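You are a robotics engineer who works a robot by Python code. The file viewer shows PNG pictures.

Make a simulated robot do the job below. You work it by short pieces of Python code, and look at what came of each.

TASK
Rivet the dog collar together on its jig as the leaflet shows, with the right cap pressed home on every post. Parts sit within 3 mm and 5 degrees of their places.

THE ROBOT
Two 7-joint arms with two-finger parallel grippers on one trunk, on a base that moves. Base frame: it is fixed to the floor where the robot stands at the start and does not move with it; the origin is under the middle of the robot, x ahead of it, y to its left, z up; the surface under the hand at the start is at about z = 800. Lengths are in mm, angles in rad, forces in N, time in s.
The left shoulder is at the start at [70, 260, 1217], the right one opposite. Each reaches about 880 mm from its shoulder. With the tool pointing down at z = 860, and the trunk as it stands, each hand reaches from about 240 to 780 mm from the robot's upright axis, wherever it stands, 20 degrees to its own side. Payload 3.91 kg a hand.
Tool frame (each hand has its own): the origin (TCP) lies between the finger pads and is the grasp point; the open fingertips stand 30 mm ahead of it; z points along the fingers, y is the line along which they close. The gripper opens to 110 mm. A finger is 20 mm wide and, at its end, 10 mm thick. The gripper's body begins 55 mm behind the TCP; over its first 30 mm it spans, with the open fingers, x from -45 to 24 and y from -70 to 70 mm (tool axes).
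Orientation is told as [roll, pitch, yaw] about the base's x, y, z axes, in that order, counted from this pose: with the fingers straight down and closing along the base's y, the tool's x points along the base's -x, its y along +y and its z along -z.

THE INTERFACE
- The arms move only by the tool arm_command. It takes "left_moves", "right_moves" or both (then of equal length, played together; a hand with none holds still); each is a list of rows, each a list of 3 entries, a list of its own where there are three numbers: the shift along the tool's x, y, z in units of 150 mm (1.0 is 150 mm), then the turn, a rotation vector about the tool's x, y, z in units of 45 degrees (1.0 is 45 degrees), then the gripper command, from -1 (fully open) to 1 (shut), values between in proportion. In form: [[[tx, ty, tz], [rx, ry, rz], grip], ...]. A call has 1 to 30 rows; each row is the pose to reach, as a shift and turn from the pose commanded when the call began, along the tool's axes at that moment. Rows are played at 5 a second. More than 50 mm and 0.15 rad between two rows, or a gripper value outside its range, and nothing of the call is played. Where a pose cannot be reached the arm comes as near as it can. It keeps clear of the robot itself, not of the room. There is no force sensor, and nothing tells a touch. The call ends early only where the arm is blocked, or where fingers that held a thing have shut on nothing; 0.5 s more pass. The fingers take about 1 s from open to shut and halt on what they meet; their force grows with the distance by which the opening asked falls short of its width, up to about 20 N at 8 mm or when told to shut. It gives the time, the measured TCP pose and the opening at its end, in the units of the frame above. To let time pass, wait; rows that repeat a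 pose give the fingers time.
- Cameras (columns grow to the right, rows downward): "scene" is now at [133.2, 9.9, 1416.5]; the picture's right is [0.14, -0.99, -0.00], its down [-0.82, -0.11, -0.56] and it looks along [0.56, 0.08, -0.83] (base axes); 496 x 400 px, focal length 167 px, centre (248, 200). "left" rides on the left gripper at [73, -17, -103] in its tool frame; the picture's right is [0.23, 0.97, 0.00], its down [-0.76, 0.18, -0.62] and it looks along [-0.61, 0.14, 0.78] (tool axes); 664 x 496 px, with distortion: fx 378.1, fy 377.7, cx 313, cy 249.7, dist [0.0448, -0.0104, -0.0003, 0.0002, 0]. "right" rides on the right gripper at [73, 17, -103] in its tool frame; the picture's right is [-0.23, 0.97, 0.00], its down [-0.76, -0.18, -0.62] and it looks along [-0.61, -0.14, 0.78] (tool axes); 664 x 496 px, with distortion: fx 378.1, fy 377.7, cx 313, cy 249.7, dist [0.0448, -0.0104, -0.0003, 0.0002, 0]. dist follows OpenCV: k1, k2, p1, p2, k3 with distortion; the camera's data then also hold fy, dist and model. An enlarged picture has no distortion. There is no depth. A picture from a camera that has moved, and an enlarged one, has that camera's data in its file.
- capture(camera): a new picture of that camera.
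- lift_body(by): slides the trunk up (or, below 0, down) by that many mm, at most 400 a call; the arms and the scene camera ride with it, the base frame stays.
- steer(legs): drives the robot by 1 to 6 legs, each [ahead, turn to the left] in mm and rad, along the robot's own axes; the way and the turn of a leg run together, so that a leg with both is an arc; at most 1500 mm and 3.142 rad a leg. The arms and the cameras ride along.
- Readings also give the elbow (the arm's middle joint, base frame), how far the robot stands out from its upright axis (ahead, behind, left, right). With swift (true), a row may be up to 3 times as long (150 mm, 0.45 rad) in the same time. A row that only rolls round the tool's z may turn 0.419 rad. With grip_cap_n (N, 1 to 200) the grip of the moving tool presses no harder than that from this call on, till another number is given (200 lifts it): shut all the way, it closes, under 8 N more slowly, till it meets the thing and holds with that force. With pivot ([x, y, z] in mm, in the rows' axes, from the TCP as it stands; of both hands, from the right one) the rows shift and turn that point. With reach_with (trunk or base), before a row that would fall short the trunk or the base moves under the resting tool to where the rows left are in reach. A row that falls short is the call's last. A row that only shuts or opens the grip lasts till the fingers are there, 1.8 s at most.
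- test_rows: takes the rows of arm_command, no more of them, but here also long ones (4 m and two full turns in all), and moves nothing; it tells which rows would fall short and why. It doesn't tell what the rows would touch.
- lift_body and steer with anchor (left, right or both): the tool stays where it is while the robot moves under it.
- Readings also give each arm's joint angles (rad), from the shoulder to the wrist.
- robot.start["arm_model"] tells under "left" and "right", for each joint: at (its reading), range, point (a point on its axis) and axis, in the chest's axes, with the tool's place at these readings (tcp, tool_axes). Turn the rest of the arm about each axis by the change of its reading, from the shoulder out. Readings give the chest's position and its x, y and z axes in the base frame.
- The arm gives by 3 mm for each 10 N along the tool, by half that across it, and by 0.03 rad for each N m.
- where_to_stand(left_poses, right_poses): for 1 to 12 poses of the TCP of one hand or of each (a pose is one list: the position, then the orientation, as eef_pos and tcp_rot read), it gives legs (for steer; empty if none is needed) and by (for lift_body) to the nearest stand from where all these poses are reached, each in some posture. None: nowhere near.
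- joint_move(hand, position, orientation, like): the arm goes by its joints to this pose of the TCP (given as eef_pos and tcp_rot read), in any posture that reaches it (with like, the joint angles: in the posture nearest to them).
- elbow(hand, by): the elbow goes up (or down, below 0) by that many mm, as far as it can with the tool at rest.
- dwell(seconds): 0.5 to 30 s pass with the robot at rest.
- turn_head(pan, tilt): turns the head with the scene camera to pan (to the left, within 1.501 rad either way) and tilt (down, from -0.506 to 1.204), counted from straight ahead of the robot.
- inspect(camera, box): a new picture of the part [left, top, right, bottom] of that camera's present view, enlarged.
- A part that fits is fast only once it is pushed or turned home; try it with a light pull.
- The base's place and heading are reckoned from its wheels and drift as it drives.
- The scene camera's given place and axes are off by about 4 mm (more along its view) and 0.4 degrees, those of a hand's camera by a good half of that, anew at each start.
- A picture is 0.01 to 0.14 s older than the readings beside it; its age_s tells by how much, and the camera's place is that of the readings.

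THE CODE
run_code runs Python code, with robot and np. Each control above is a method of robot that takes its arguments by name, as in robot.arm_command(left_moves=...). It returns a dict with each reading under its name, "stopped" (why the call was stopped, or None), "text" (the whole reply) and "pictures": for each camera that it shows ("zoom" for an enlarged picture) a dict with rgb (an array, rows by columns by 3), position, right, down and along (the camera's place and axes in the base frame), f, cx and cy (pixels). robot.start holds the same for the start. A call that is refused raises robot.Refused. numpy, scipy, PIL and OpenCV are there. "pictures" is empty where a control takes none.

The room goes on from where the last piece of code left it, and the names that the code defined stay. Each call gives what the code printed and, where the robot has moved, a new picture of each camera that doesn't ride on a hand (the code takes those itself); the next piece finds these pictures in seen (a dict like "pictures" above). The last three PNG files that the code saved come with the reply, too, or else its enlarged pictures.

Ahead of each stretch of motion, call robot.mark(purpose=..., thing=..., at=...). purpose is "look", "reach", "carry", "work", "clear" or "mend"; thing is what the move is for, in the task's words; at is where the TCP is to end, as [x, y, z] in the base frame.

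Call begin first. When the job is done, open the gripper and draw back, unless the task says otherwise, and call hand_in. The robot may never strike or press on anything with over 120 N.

Request:
begin()

```text
The code runs in /workdir/runs/start0.
time: 0.0
left_eef_pos: [367.8, 124.8, 1074.5]
left_tcp_rot: [0.002, 0.002, 0.001]
left_gripper_width: 110.1
left_joint angles: [1.939, 0.344, -1.489, 2.388, -1.454, 0.379, -2.632]
left_elbow: [409.3, 357.3, 1351.1]
right_eef_pos: [539.1, -280.2, 1107.7]
right_tcp_rot: [0.0, 0.0, -0.001]
right_gripper_width: 109.6
right_joint angles: [2.117, 0.597, -1.93, 1.728, -1.463, 0.426, 2.644]
right_elbow: [355.2, -448.9, 1379.2]
trunk travel left (down, up): [-727.0, 213.0]
robot x, y, heading: [-1.2, -4.9, -0.001]
stands out: [592.0, 284.0, 428.0, 526.0]
chest position: [9.5, 0.3, 1218.6]
chest axes: [[1.0, 0.0, -0.0081], [0.0, 1.0, 0.0001], [0.0081, -0.0001, 1.0]]
head pan, tilt: [0.138, 0.967]
at 0 s; pictures: scene
```

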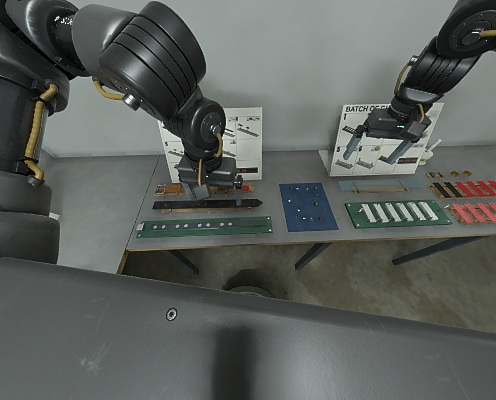

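```python
from PIL import Image
import cv2
def save(p,name):
    Image.fromarray(p['rgb']).save(name)
print(robot.start.keys())
print(robot.start['text'])
for c in ['left','right']:
    r=robot.capture(camera=c); p=r['pictures'][c]; save(p,c+'.png'); print({k:v for k,v in p.items() if k!='rgb'})
r=robot.inspect(camera='scene',box=[120,95,350,255]); print(r['text']); save(r['pictures']['zoom'],'z.png')
```

```text
dict_keys(['stopped', 'text', 'time', 'left_eef_pos', 'left_tcp_rot', 'left_gripper_width', 'left_joint angles', 'left_elbow', 'right_eef_pos', 'right_tcp_rot', 'right_gripper_width', 'right_joint angles', 'right_elbow', 'trunk travel left (down, up)', 'robot x, y, heading', 'stands out', 'chest position', 'chest axes', 'head pan, tilt', 'pictures', 'arm_model'])
time: 0.0
left_eef_pos: [367.8, 124.8, 1074.5]
left_tcp_rot: [0.002, 0.002, 0.001]
left_gripper_width: 110.1
left_joint angles: [1.939, 0.344, -1.489, 2.388, -1.454, 0.379, -2.632]
left_elbow: [409.3, 357.3, 1351.1]
right_eef_pos: [539.1, -280.2, 1107.7]
right_tcp_rot: [0.0, 0.0, -0.001]
right_gripper_width: 109.6
right_joint angles: [2.117, 0.597, -1.93, 1.728, -1.463, 0.426, 2.644]
right_elbow: [355.2, -448.9, 1379.2]
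trunk travel left (down, up): [-727.0, 213.0]
robot x, y, heading: [-1.2, -4.9, -0.001]
stands out: [592.0, 284.0, 428.0, 526.0]
chest position: [9.5, 0.3, 1218.6]
chest axes: [[1.0, 0.0, -0.0081], [0.0, 1.0, 0.0001], [0.0081, -0.0001, 1.0]]
head pan, tilt: [0.138, 0.967]
{'position': array([ 295.9,  106.7, 1176.7]), 'right': array([-0.228 ,  0.9736,  0.0026]), 'down': array([0.7625, 0.1769, 0.6223]), 'along': array([ 0.6054,  0.1438, -0.7828]), 'f': 378.1, 'cx': 313.0, 'cy': 249.7, 'fy': 377.7, 'dist': array([ 0.0448, -0.0104, -0.0003,  0.0002,  0.    ]), 'model': 'radial', 'age_s': 0.033}
{'position': array([ 466.4, -263.3, 1209.7]), 'right': array([0.2258, 0.9742, 0.001 ]), 'down': array([ 0.7616, -0.1773,  0.6233]), 'along': array([ 0.6073, -0.14  , -0.782 ]), 'f': 378.1, 'cx': 313.0, 'cy': 249.7, 'fy': 377.7, 'dist': array([ 0.0448, -0.0104, -0.0003,  0.0002,  0.    ]), 'model': 'radial', 'age_s': 0.032}
2.16 times; it has an f, cx and cy of its own
at 0 s; pictures: left.png, right.png, z.png
```

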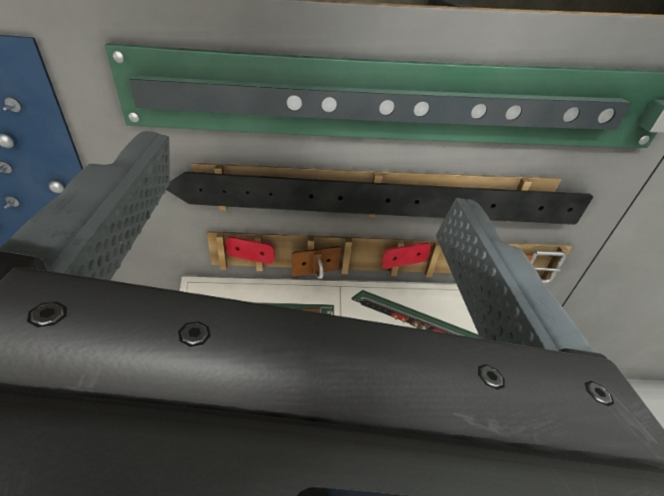

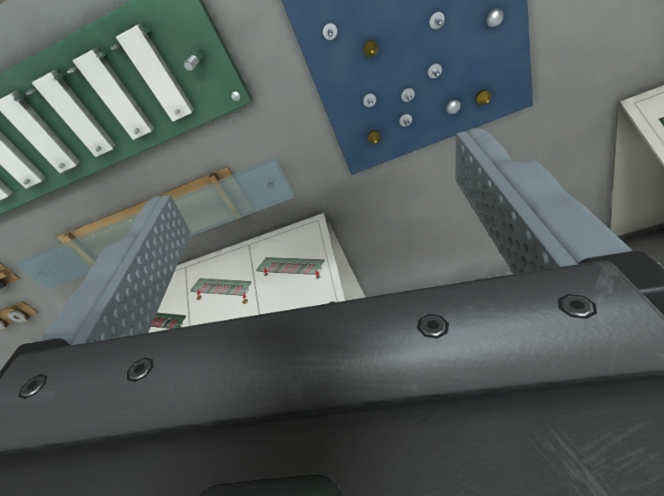

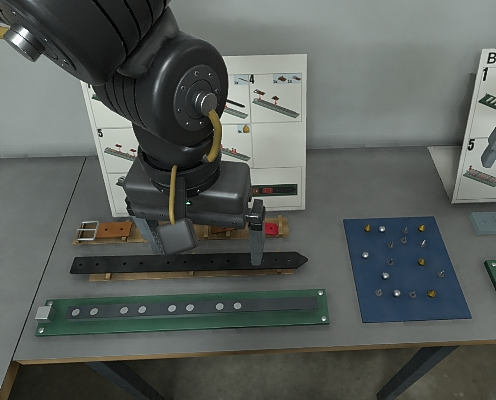

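```python
def zoom(cam,box,name=None,s=2):
    r=robot.inspect(camera=cam,box=box); p=r['pictures']['zoom']
    if name:
        im=Image.fromarray(p['rgb']); im=im.resize((im.width*s,im.height*s),Image.LANCZOS); im.save(name)
    return p
p1=zoom('scene',[200,100,282,166],'z1.png')
p2=zoom('scene',[268,174,350,240],'z2.png')
p3=zoom('scene',[325,95,450,195],'z3.png')
print({k:v for k,v in p2.items() if k!='rgb'}, p2['rgb'].shape)
print(robot.start['arm_model'])
```

```text
{'position': array([ 133.2,    9.9, 1416.5]), 'right': array([ 0.1378, -0.9905, -0.0012]), 'down': array([-0.8197, -0.1134, -0.5615]), 'along': array([ 0.556 ,  0.0784, -0.8275]), 'f': 1009.6, 'cx': -121.0, 'cy': 157.7, 'age_s': 0.055} (400, 496, 3)
{'left': {'at': [1.93889, 0.34313, -1.48877, 2.38726, -1.45438, 0.37961, -2.63143], 'range': [[-1.15192, 2.96706], [-0.40143, 2.56563], [-2.56563, 2.56563], [0.03491, 2.51327], [-1.46608, 1.46608], [-2.00713, 2.00713], [-3.00197, 3.00197]], 'point': [[60.2, 187.9, -0.9], [60.2, 260.2, -0.9], [159.6, 298.4, 38.3], [400.4, 358.4, 136.1], [322.0, 138.3, 121.2], [348.1, 124.4, 49.6], [349.0, 124.4, -5.4]], 'axis': [[0.0, -1.0, 0.0001], [-0.3673, 0.0001, 0.9301], [-0.8759, -0.3364, -0.3459], [0.3917, -0.0773, -0.9168], [-0.8051, 0.4535, -0.3822], [0.4878, 0.8729, 0.0081], [-0.015, -0.0009, 0.9999]], 'slides': [False, False, False, False, False, False, False], 'tcp': [351.0, 124.5, -140.4], 'tool_axes': [[-0.9999, -0.0005, -0.015], [-0.0005, 1.0, 0.0009], [0.015, 0.0009, -0.9999]]}, 'right': {'at': [2.11674, 0.59708, -1.93086, 1.72823, -1.46259, 0.42638, 2.64487], 'range': [[-1.15192, 2.96706], [-0.40143, 2.56563], [-2.56563, 2.56563], [0.03491, 2.51327], [-1.46608, 1.46608], [-2.00713, 2.00713], [-3.00197, 3.00197]], 'point': [[60.2, -187.7, -0.9], [60.2, -260.1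, -0.9], [140.0, -323.9, 48.5], [345.9, -448.8, 163.1], [490.0, -264.4, 155.2], [519.3, -279.7, 85.1], [520.1, -279.7, 30.1]], 'axis': [[0.0, -1.0, 0.0001], [0.5262, -0.0001, -0.8504], [0.7033, -0.5621, 0.4352], [-0.3239, 0.2915, 0.9001], [0.7938, -0.4338, 0.4262], [0.4767, 0.879, 0.0069], [0.0156, -0.0006, -0.9999]], 'slides': [False, False, False, False, False, False, False], 'tcp': [522.2, -279.8, -104.9], 'tool_axes': [[-0.9999, 0.0002, -0.0156], [0.0002, 1.0, -0.0006], [0.0156, -0.0006, -0.9999]]}}
at 0 s; pictures: z1.png, z2.png, z3.png
```

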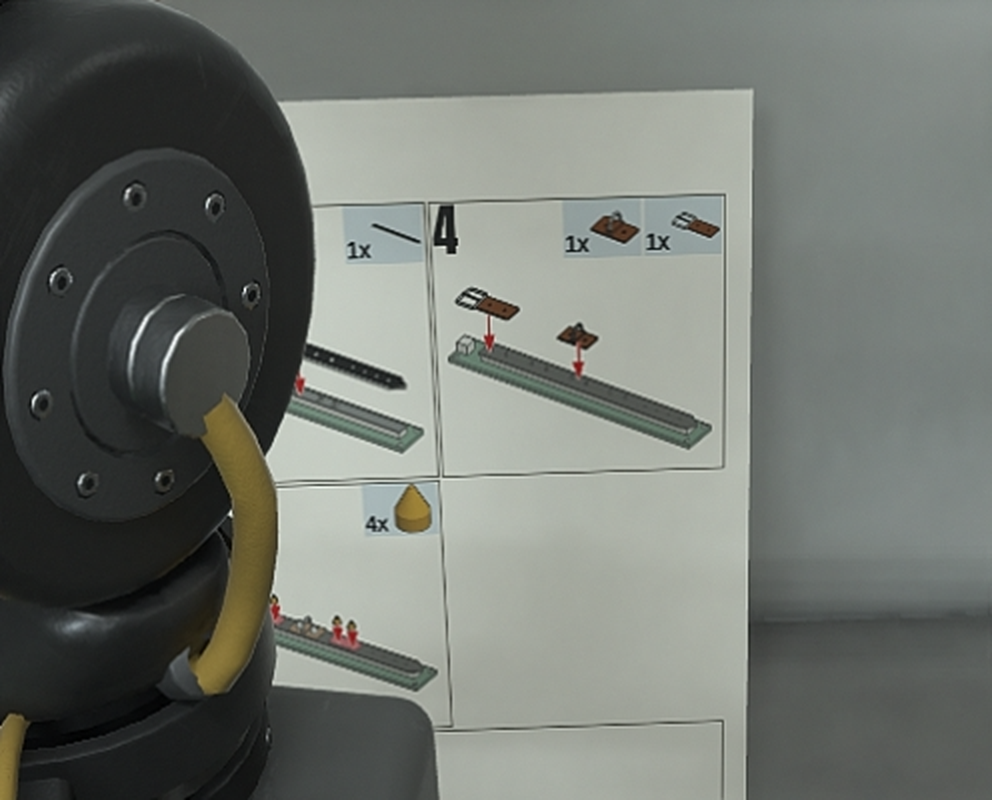

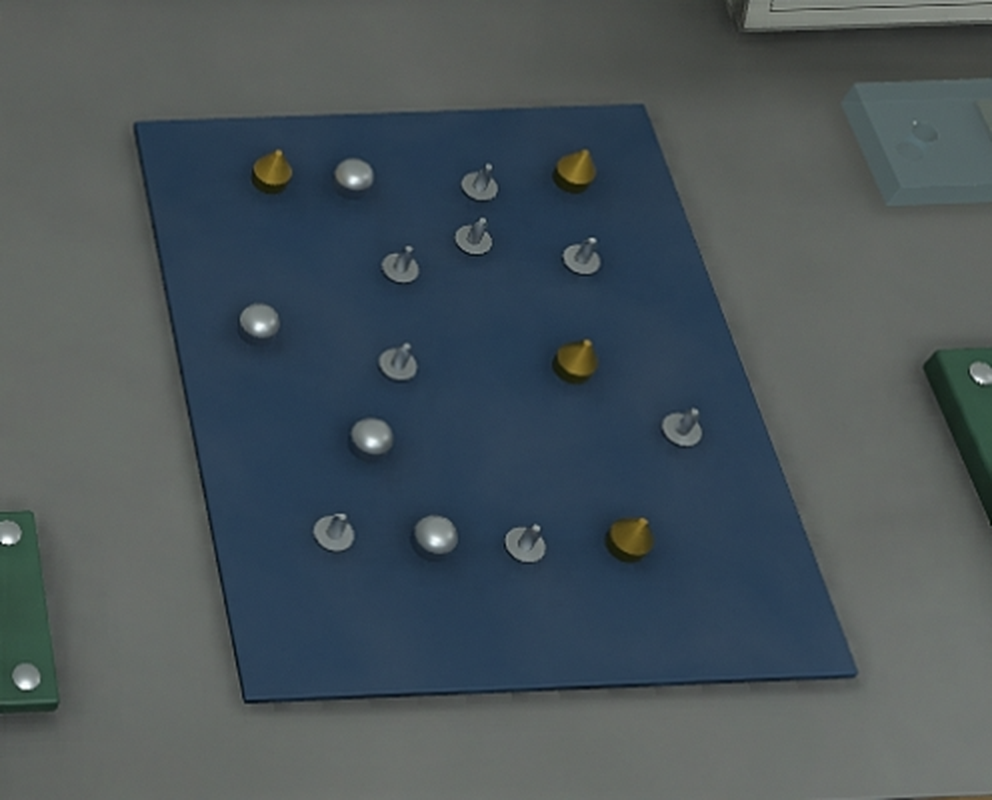

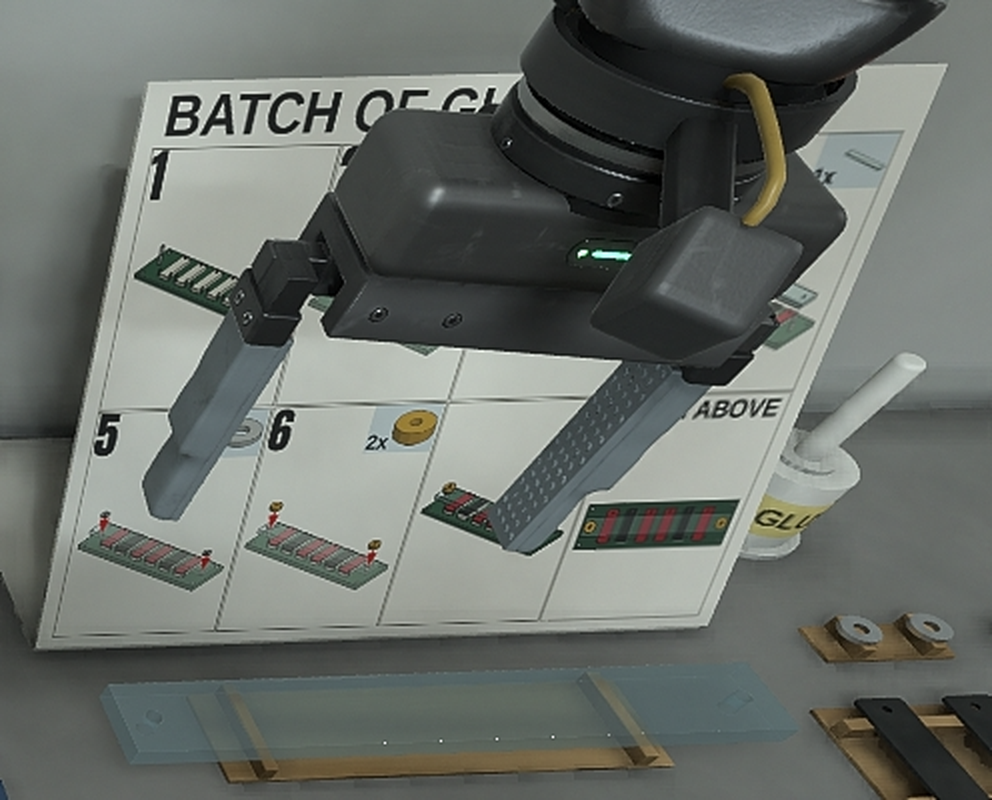

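```python
pa=zoom('scene',[130,175,212,241],'z1.png')
pb=zoom('scene',[198,175,280,241],'z2.png')
pc=zoom('scene',[150,110,232,176],'z3.png')
```

```text
at 0 s; pictures: z1.png, z2.png, z3.png
```

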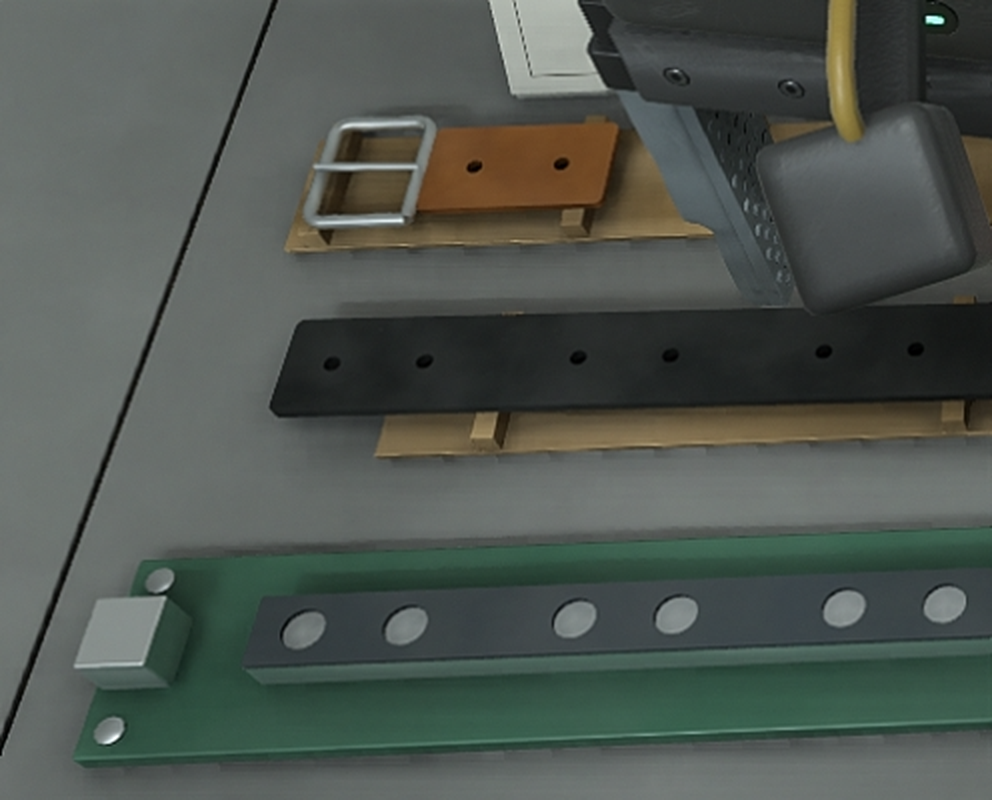

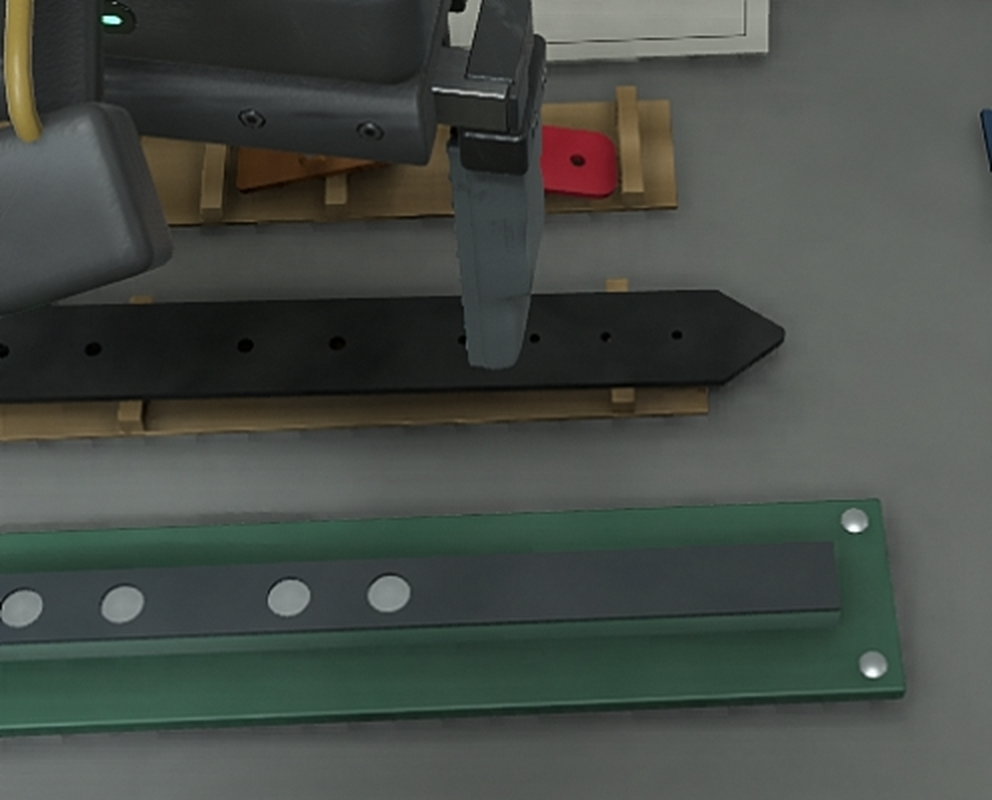

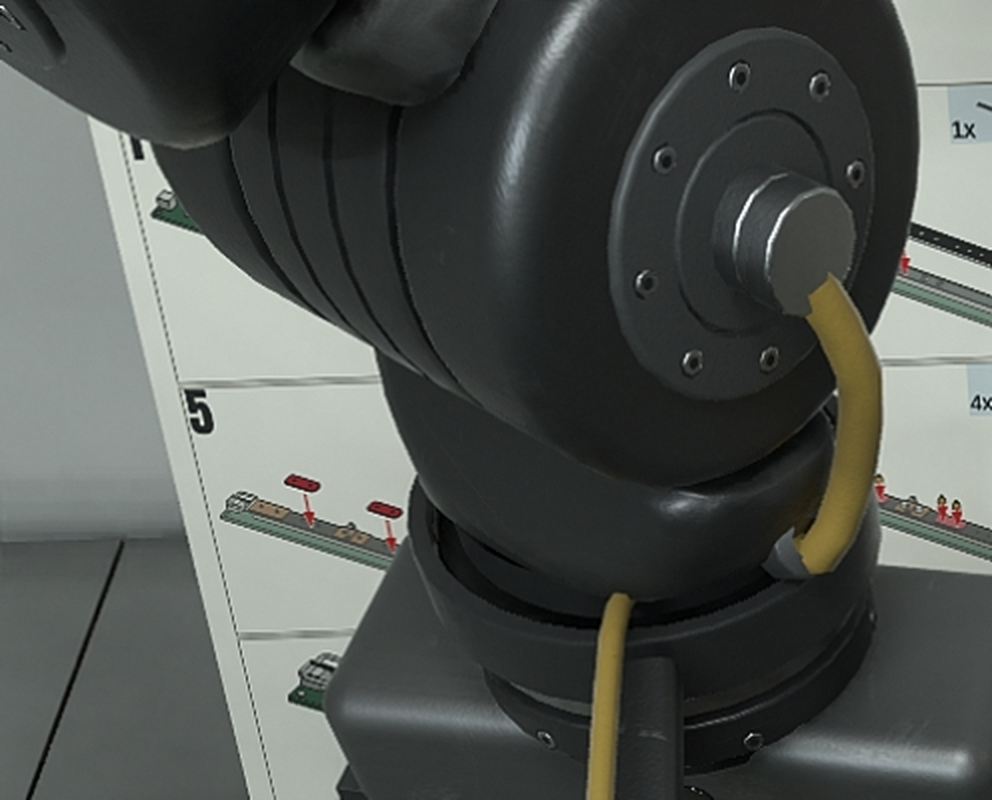

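```python
la=zoom('left',[90,30,400,300],'z1.png')
lb=zoom('left',[360,50,664,300],'z2.png')
lc=zoom('left',[270,70,381,153],'z3.png')
print(la['rgb'].shape,lb['rgb'].shape,lc['rgb'].shape)
```

```text
(498, 664, 3) (498, 664, 3) (498, 664, 3)
at 0 s; pictures: z1.png, z2.png, z3.png
```

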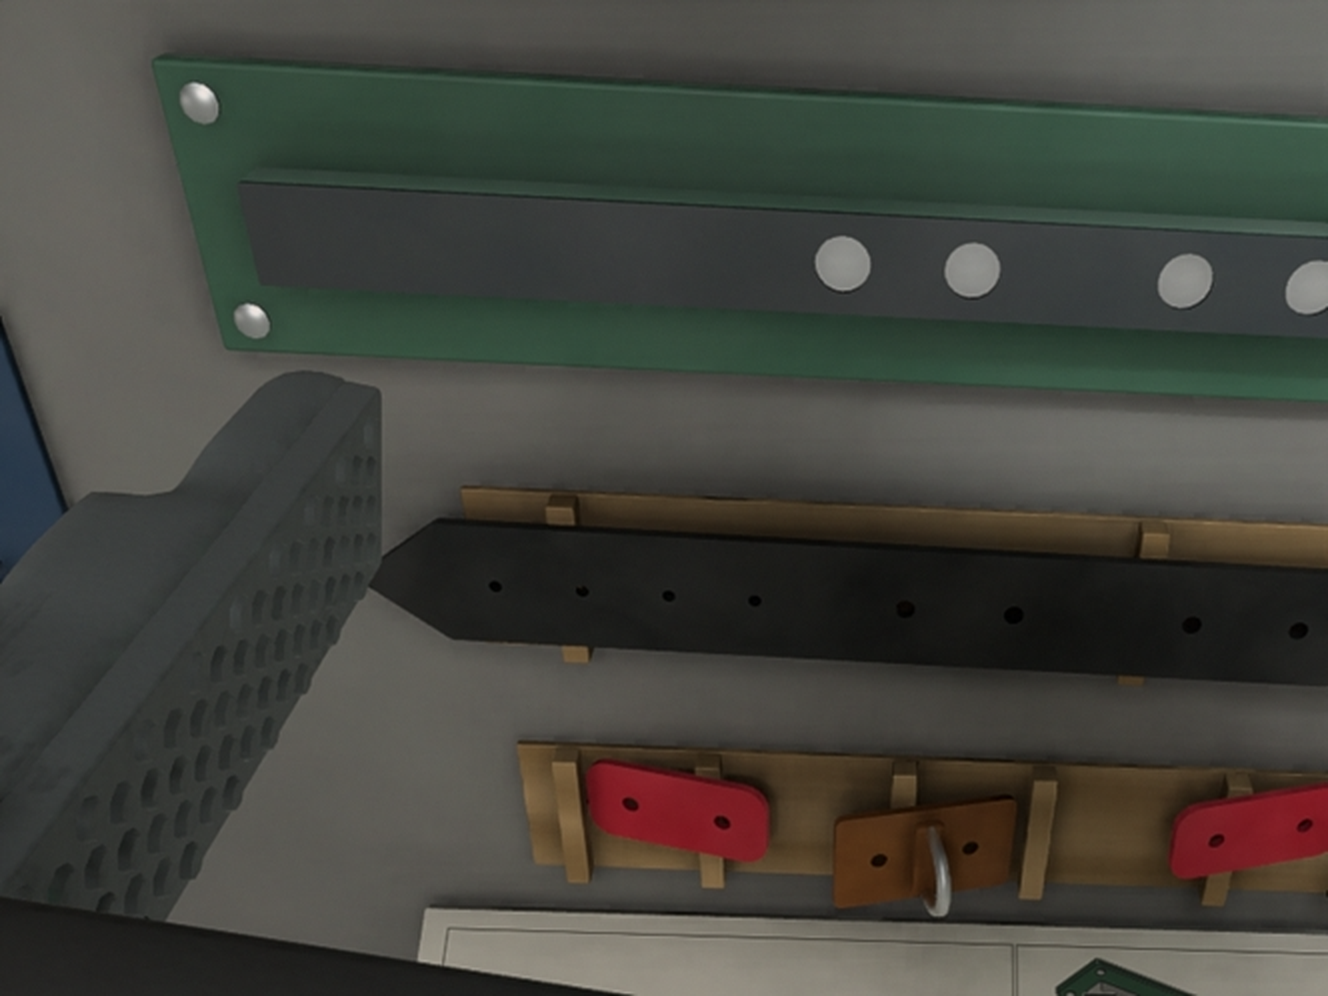

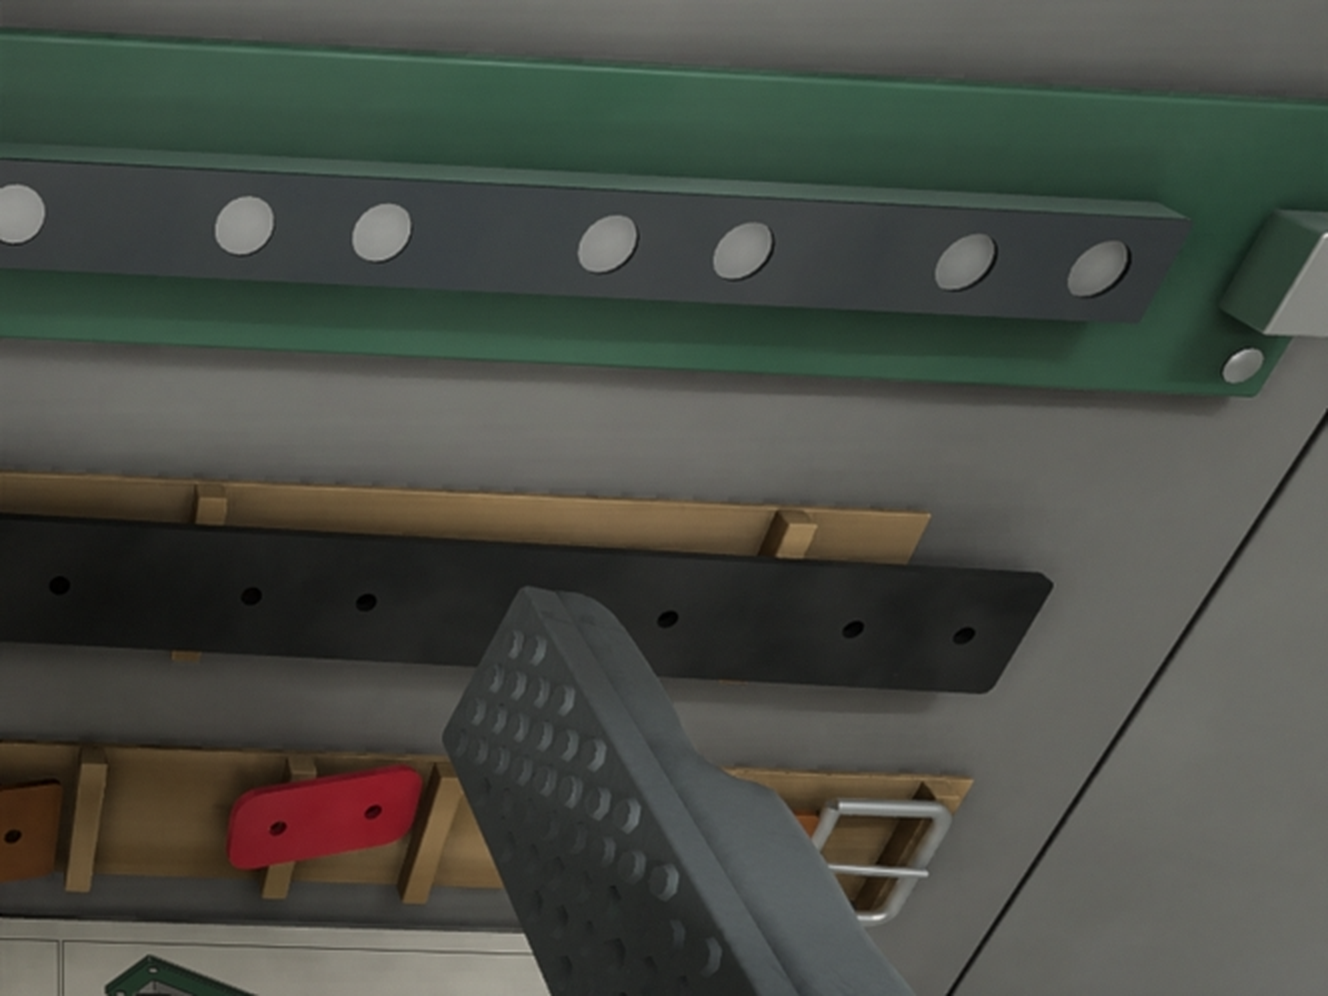

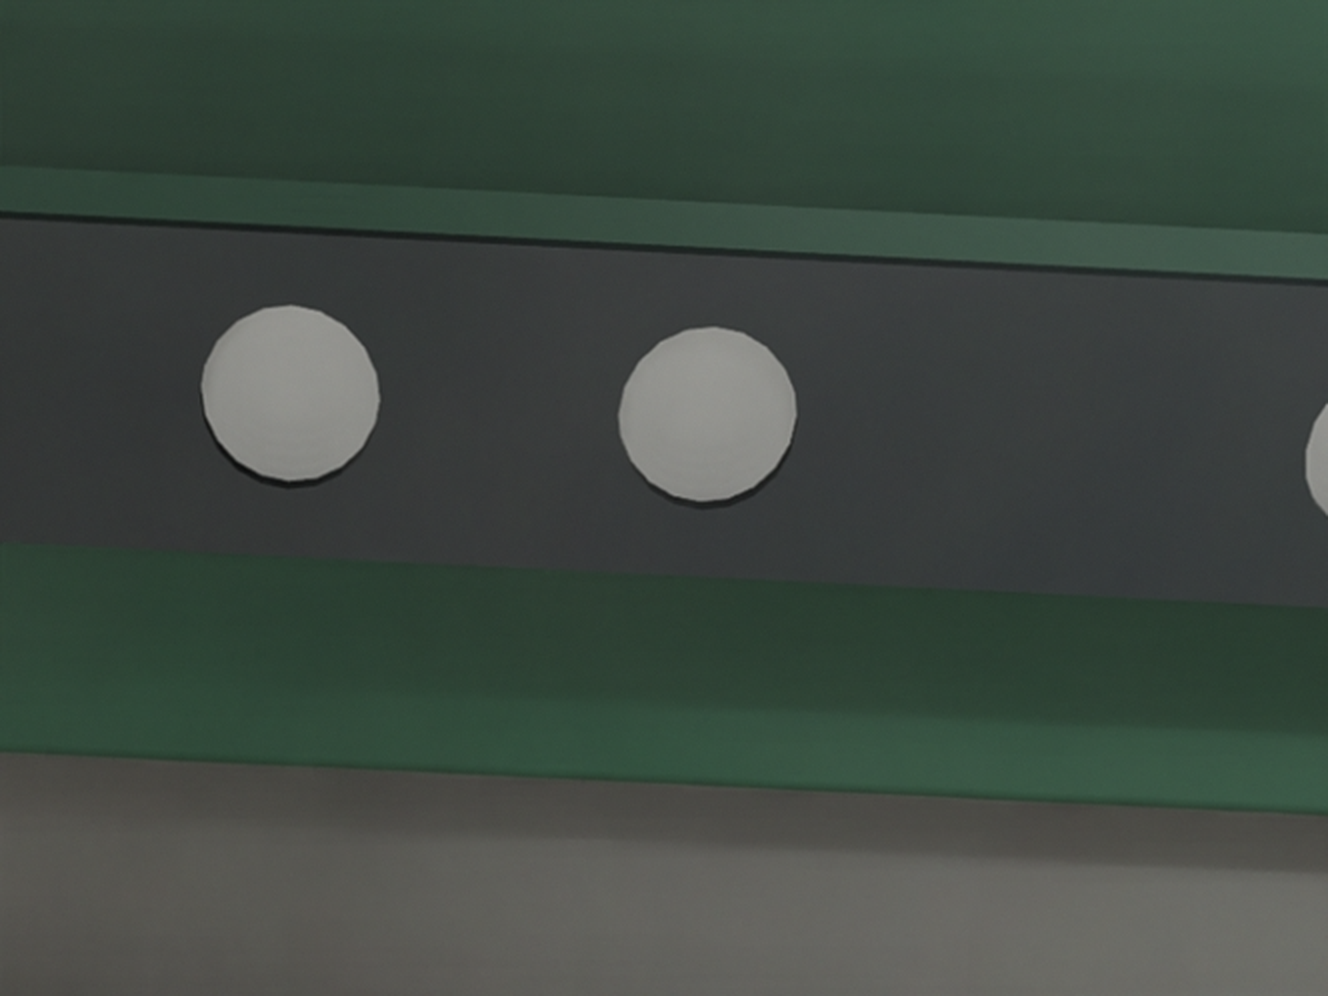

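```python
from scipy.spatial.transform import Rotation as Rot
from scipy.optimize import least_squares
np.set_printoptions(precision=2,suppress=True,linewidth=160)
def camR(p): return np.stack([p['right'],p['down'],p['along']],1)
def ray(p,u,v):
    if 'dist' in p and np.any(p['dist']):
        K=np.array([[p['f'],0,p['cx']],[0,p.get('fy',p['f']),p['cy']],[0,0,1]])
        x,y=cv2.undistortPoints(np.array([[[u,v]]],float),K,np.array(p['dist']))[0,0]
    else: x=(u-p['cx'])/p['f']; y=(v-p['cy'])/p.get('fy',p['f'])
    d=camR(p)@np.array([x,y,1.]); return np.array(p['position'],float),d/np.linalg.norm(d)
def proj(p,X):
    X=np.asarray(X,float); c=(X-p['position'])@np.linalg.inv(camR(p)).T
    x=c[...,0]/c[...,2]; y=c[...,1]/c[...,2]
    if 'dist' in p and np.any(p['dist']):
        k1,k2,p1,p2,k3=p['dist']; r2=x*x+y*y; s=1+k1*r2+k2*r2*r2+k3*r2**3
        x,y=x*s+2*p1*x*y+p2*(r2+2*x*x), y*s+p1*(r2+2*y*y)+2*p2*x*y
    return np.stack([x*p['f']+p['cx'],y*p.get('fy',p['f'])+p['cy']],-1)
def onz(p,u,v,z):
    o,d=ray(p,u,v); return o+d*(z-o[2])/d[2]
def tri(rays):
    A=np.zeros((3,3));b=np.zeros(3)
    for o,d in rays:
        M=np.eye(3)-np.outer(d,d);A+=M;b+=M@o
    X=np.linalg.solve(A,b)
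    return X,[round(float(np.linalg.norm(np.cross(X-o,d))),2) for o,d in rays]
r=robot.inspect(camera='left',box=[270,70,381,153]); print(r.keys()); print({k:v for k,v in r['pictures']['zoom'].items() if k!='rgb'})
r=robot.capture(camera='left'); print(r.keys())
sc=[(pa,304,629),(pa,406,625),(pa,574,619),(pa,676,614),(pa,844,607),(pb,122,604),(pb,289,597),(pb,389,593)]
lf=[(lb,1098,269),(lb,965,262),(lb,742,251),(lb,607,244),(lb,382,232),(lb,244,225),(la,972,270),(la,843,263)]
for a,b in zip(sc,lf):
    print(tri([ray(a[0],a[1]/2,a[2]/2),ray(b[0],b[1]/2,b[2]/2)]))
print('strap')
for a,b in [((pa,332,363),(lb,964,635)),((pa,424,360),(lb,853,629)),((pa,916,349),(lb,251,596)),((pb,337,343),(la,906,609)),((pb,677,335),(la,495,586)),((pb,577,160),(la,630,804)),((pb,854,520),(la,252,320)),((pb,873,664),(la,199,103)),((pb,708,413),(la,461,487)),((pb,768,52),(la,427,908))]:
    print(tri([ray(a[0],a[1]/2,a[2]/2),ray(b[0],b[1]/2,b[2]/2)]))
```

```text
dict_keys(['stopped', 'text', '6.01 times; it has an f, cx and cy of its own', 'pictures'])
{'position': array([ 295.9,  106.7, 1176.7]), 'right': array([-0.23,  0.97,  0.  ]), 'down': array([0.76, 0.18, 0.62]), 'along': array([ 0.61,  0.14, -0.78]), 'f': 2271.6, 'cx': 257.2, 'cy': 1073.5, 'age_s': 0.033}
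dict_keys(['stopped', 'text', 'taken', 'pictures'])
(array([360.05, 410.04, 811.42]), [2.9, 2.9])
(array([365.41, 376.37, 813.26]), [2.97, 2.97])
(array([374.02, 320.88, 816.78]), [3.04, 3.04])
(array([377.52, 285.03, 824.61]), [2.98, 2.98])
(array([382.14, 227.6 , 839.03]), [2.37, 2.37])
(array([385.98, 195.74, 843.52]), [1.9, 1.9])
(array([394.31, 145.39, 845.94]), [0.78, 0.78])
(array([400.6 , 115.79, 843.64]), [0.16, 0.16])
strap
(array([467.8 , 459.89, 793.74]), [2.71, 2.71])
(array([474.39, 427.99, 792.04]), [2.95, 2.95])
(array([446.53, 211.36, 893.74]), [1.99, 1.99])
(array([479.11, 148.2 , 858.75]), [0.97, 0.97])
(array([514.85,  38.87, 830.83]), [1.76, 1.76])
(array([588.4 ,  84.13, 826.7 ]), [2.61, 2.61])
(array([457.81, -27.35, 819.25]), [1.46, 1.46])
(array([408.24, -37.05, 817.66]), [1.03, 1.03])
(array([494.17,  25.29, 816.3 ]), [1.47, 1.47])
(array([664.16,  18.94, 811.21]), [2.79, 2.79])
at 0 s; pictures: 014_zoom.png
```

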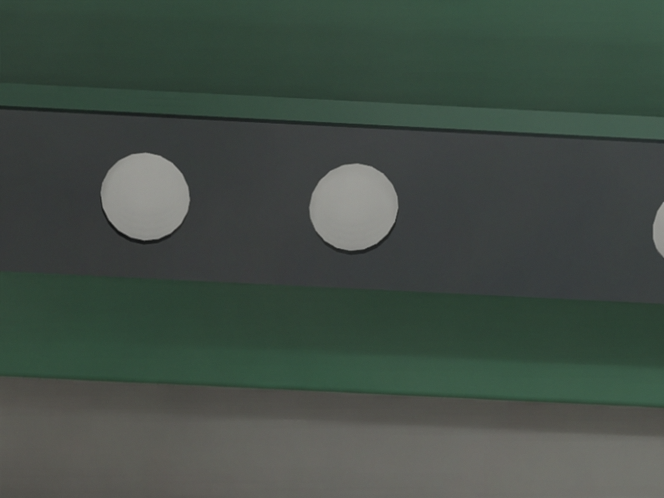

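```python
posts_px=[(479,186),(474,240),(582,259),(400,268),(398,365),(682,430),(334,534),(525,545)]
domes_px=[(354,176),(259,322),(372,438),(436,536)]
cones_px=[(272,176),(575,175),(575,364),(630,542)]
P0=np.array([onz(p2,u/2,v/2,803) for u,v in posts_px]);D0=np.array([onz(p2,u/2,v/2,807) for u,v in domes_px]);C0=np.array([onz(p2,u/2,v/2,806) for u,v in cones_px])
S0=np.array([onz(a[0],a[1]/2,a[2]/2,822) for a in sc]); S0l=np.array([onz(a[0],a[1]/2,a[2]/2,822) for a in lf])
print(P0,D0,C0,S0,S0l,sep='\n')
print('buckle',onz(pa,474/2,166/2,818),onz(pa,561/2,163/2,818))
print('tabs',[onz(la,u/2,v/2,818) for u,v in [(630,804),(722,822),(879,860),(970,848),(1216,840),(1305,825)]])
print('strap',onz(pa,332/2,363/2,818),onz(pb,337/2,343/2,818),onz(pb,784/2,335/2,818))
AM=robot.start['arm_model']
def fk(q,hand='left'):
    m=AM[hand];T=np.eye(4);pts=[]
    for i in range(7):
        a=np.array(m['axis'][i]);a/=np.linalg.norm(a);p=np.array(m['point'][i]);R=Rot.from_rotvec(a*(q[i]-m['at'][i])).as_matrix()
        pts.append(T[:3,:3]@p+T[:3,3])
        A=np.eye(4);A[:3,:3]=R;A[:3,3]=p-R@p;T=T@A
    return T[:3,:3]@np.array(m['tcp'])+T[:3,3],T[:3,:3]@np.array(m['tool_axes']).T,np.array(pts)
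R0=np.diag([-1.,1,-1])
def Rrpy(rpy): return Rot.from_euler('xyz',rpy).as_matrix()@R0
def rpyR(R): return Rot.from_matrix(R@R0).as_euler('xyz')
poses=[[*P0[2][:2],835,0,0,-0.3],[*P0[0][:2],835,0,0,-0.3],[*P0[5][:2],835,0,0,-0.3],[*C0[1][:2],835,0,0,-0.3],[*S0[0][:2],855,0,0,0.15],[*S0[7][:2],855,0,0,0.15],[*S0[3][:2],900,0,0,0.15]]
print(robot.where_to_stand(left_poses=poses)['text'])
print(robot.where_to_stand(right_poses=poses)['text'])
```

```text
[[ 642.73 -197.72  803.  ]
 [ 616.33 -194.3   803.  ]
 [ 612.89 -233.77  803.  ]
 [ 599.37 -166.21  803.  ]
 [ 555.63 -163.82  803.  ]
 [ 541.67 -262.13  803.  ]
 [ 482.93 -139.52  803.  ]
 [ 487.58 -203.87  803.  ]]
[[ 637.79 -149.32  807.  ]
 [ 564.82 -113.33  807.  ]
 [ 520.79 -152.51  807.  ]
 [ 484.62 -172.81  807.  ]]
[[ 634.32 -118.47  806.  ]
 [ 650.69 -233.46  806.  ]
 [ 562.71 -225.96  806.  ]
 [ 491.9  -238.18  806.  ]]
[[358.1  406.01 822.  ]
 [363.92 374.15 822.  ]
 [373.35 321.44 822.  ]
 [379.55 289.51 822.  ]
 [389.38 236.59 822.  ]
 [394.89 204.62 822.  ]
 [404.73 151.7  822.  ]
 [410.58 119.89 822.  ]]
[[356.56 398.07 822.  ]
 [362.21 366.62 822.  ]
 [371.76 314.42 822.  ]
 [377.43 283.03 822.  ]
 [386.72 231.1  822.  ]
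 [392.45 199.55 822.  ]
 [401.97 147.55 822.  ]
 [407.54 116.26 822.  ]]
buckle [547.96 430.17 818.  ] [553.8 398.3 818. ]
tabs [array([592.28,  83.16, 818.  ]), array([593.  , 113.25, 818.  ]), array([597.38, 166.76, 818.  ]), array([585.43, 195.08, 818.  ]), array([563.7 , 273.49, 818.  ]), array([551.06, 299.66, 818.  ])]
strap [457.44 444.49 818.  ] [505.52 158.05 818.  ] [530.55   1.82 818.  ]
legs: [[0.0, -1.107], [335.4, 0.0], [0.0, 1.107]]
by: 0.0
legs: [[0.0, -0.785], [-106.1, 0.0], [0.0, 1.309]]
by: -200.0
at 0 s; pictures: scene
```

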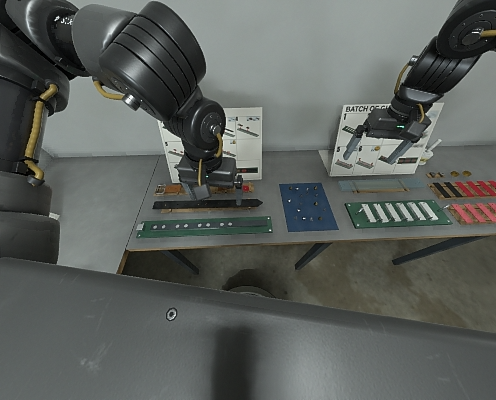

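```python
import pickle
ST=dict(robot.start)
DB=[]   # all zooms with the state
def curcam(cam): return robot.capture(camera=cam)['pictures'][cam]
def zbox(cam,u,v,z=6):
    W,H=(496,400) if cam=='scene' else (664,496)
    w=W/z;h=H/z
    l=min(max(u-w/2,0),W-w);t=min(max(v-h/2,0),H-h)
    return [int(round(l)),int(round(t)),int(round(l+w)),int(round(t+h))]
def zat(cam,u,v,z=6,tag=None):
    p=zoom(cam,zbox(cam,u,v,z)); p['cam']=cam;p['tag']=tag;p['t']=ST['time']
    p['tcp']=np.array(ST['left_eef_pos']);p['rot']=np.array(ST['left_tcp_rot']);p['w']=ST['left_gripper_width']
    DB.append(p); return p
def sheet(ps,name,cols=2,s=1):
    ims=[p['rgb'] if isinstance(p,dict) else p for p in ps]
    h=max(i.shape[0] for i in ims);w=max(i.shape[1] for i in ims);rows=(len(ims)+cols-1)//cols
    out=np.zeros((rows*h,cols*w,3),np.uint8)
    for k,i in enumerate(ims): out[(k//cols)*h:(k//cols)*h+i.shape[0],(k%cols)*w:(k%cols)*w+i.shape[1]]=i
    im=Image.fromarray(out)
    if s!=1: im=im.resize((int(im.width*s),int(im.height*s)),Image.LANCZOS)
    im.save(name)
fA=zat('left',140,168,tag='fA');fB=zat('left',470,235,tag='fB');fA2=zat('left',115,235,tag='fA2');fB2=zat('left',490,300,tag='fB2')
sheet([fA,fB,fA2,fB2],'z1.png')
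L0=curcam('left');SC0=curcam('scene');RC0=curcam('right')
v0={}
for i in range(8):
    u,v=proj(L0,S0l[i]); v0['s%d'%i]=zat('left',u,v,tag='s%d'%i)
for k,(u,v) in dict(scr0=(118,57),scr1=(133,118),scr2=(644,141),mat0=(20,130),mat1=(30,190),tabA=(250,250),tabD=(316,262),tabB=(408,256),buck=(545,262),st0=(225,190),st1=(325,197),st2=(402,201),st3=(500,205),st4=(556,208)).items():
    v0[k]=zat('left',u,v,tag=k)
sheet([v0['mat0'],v0['mat1'],v0['tabD'],v0['s0']],'z2.png')
rr=[zat('right',*proj(RC0,P0[i]),tag='p%d'%i) for i in [0,2,4,5]]
sheet(rr,'z3.png')
```

```text
at 0 s; pictures: z1.png, z2.png, z3.png
```

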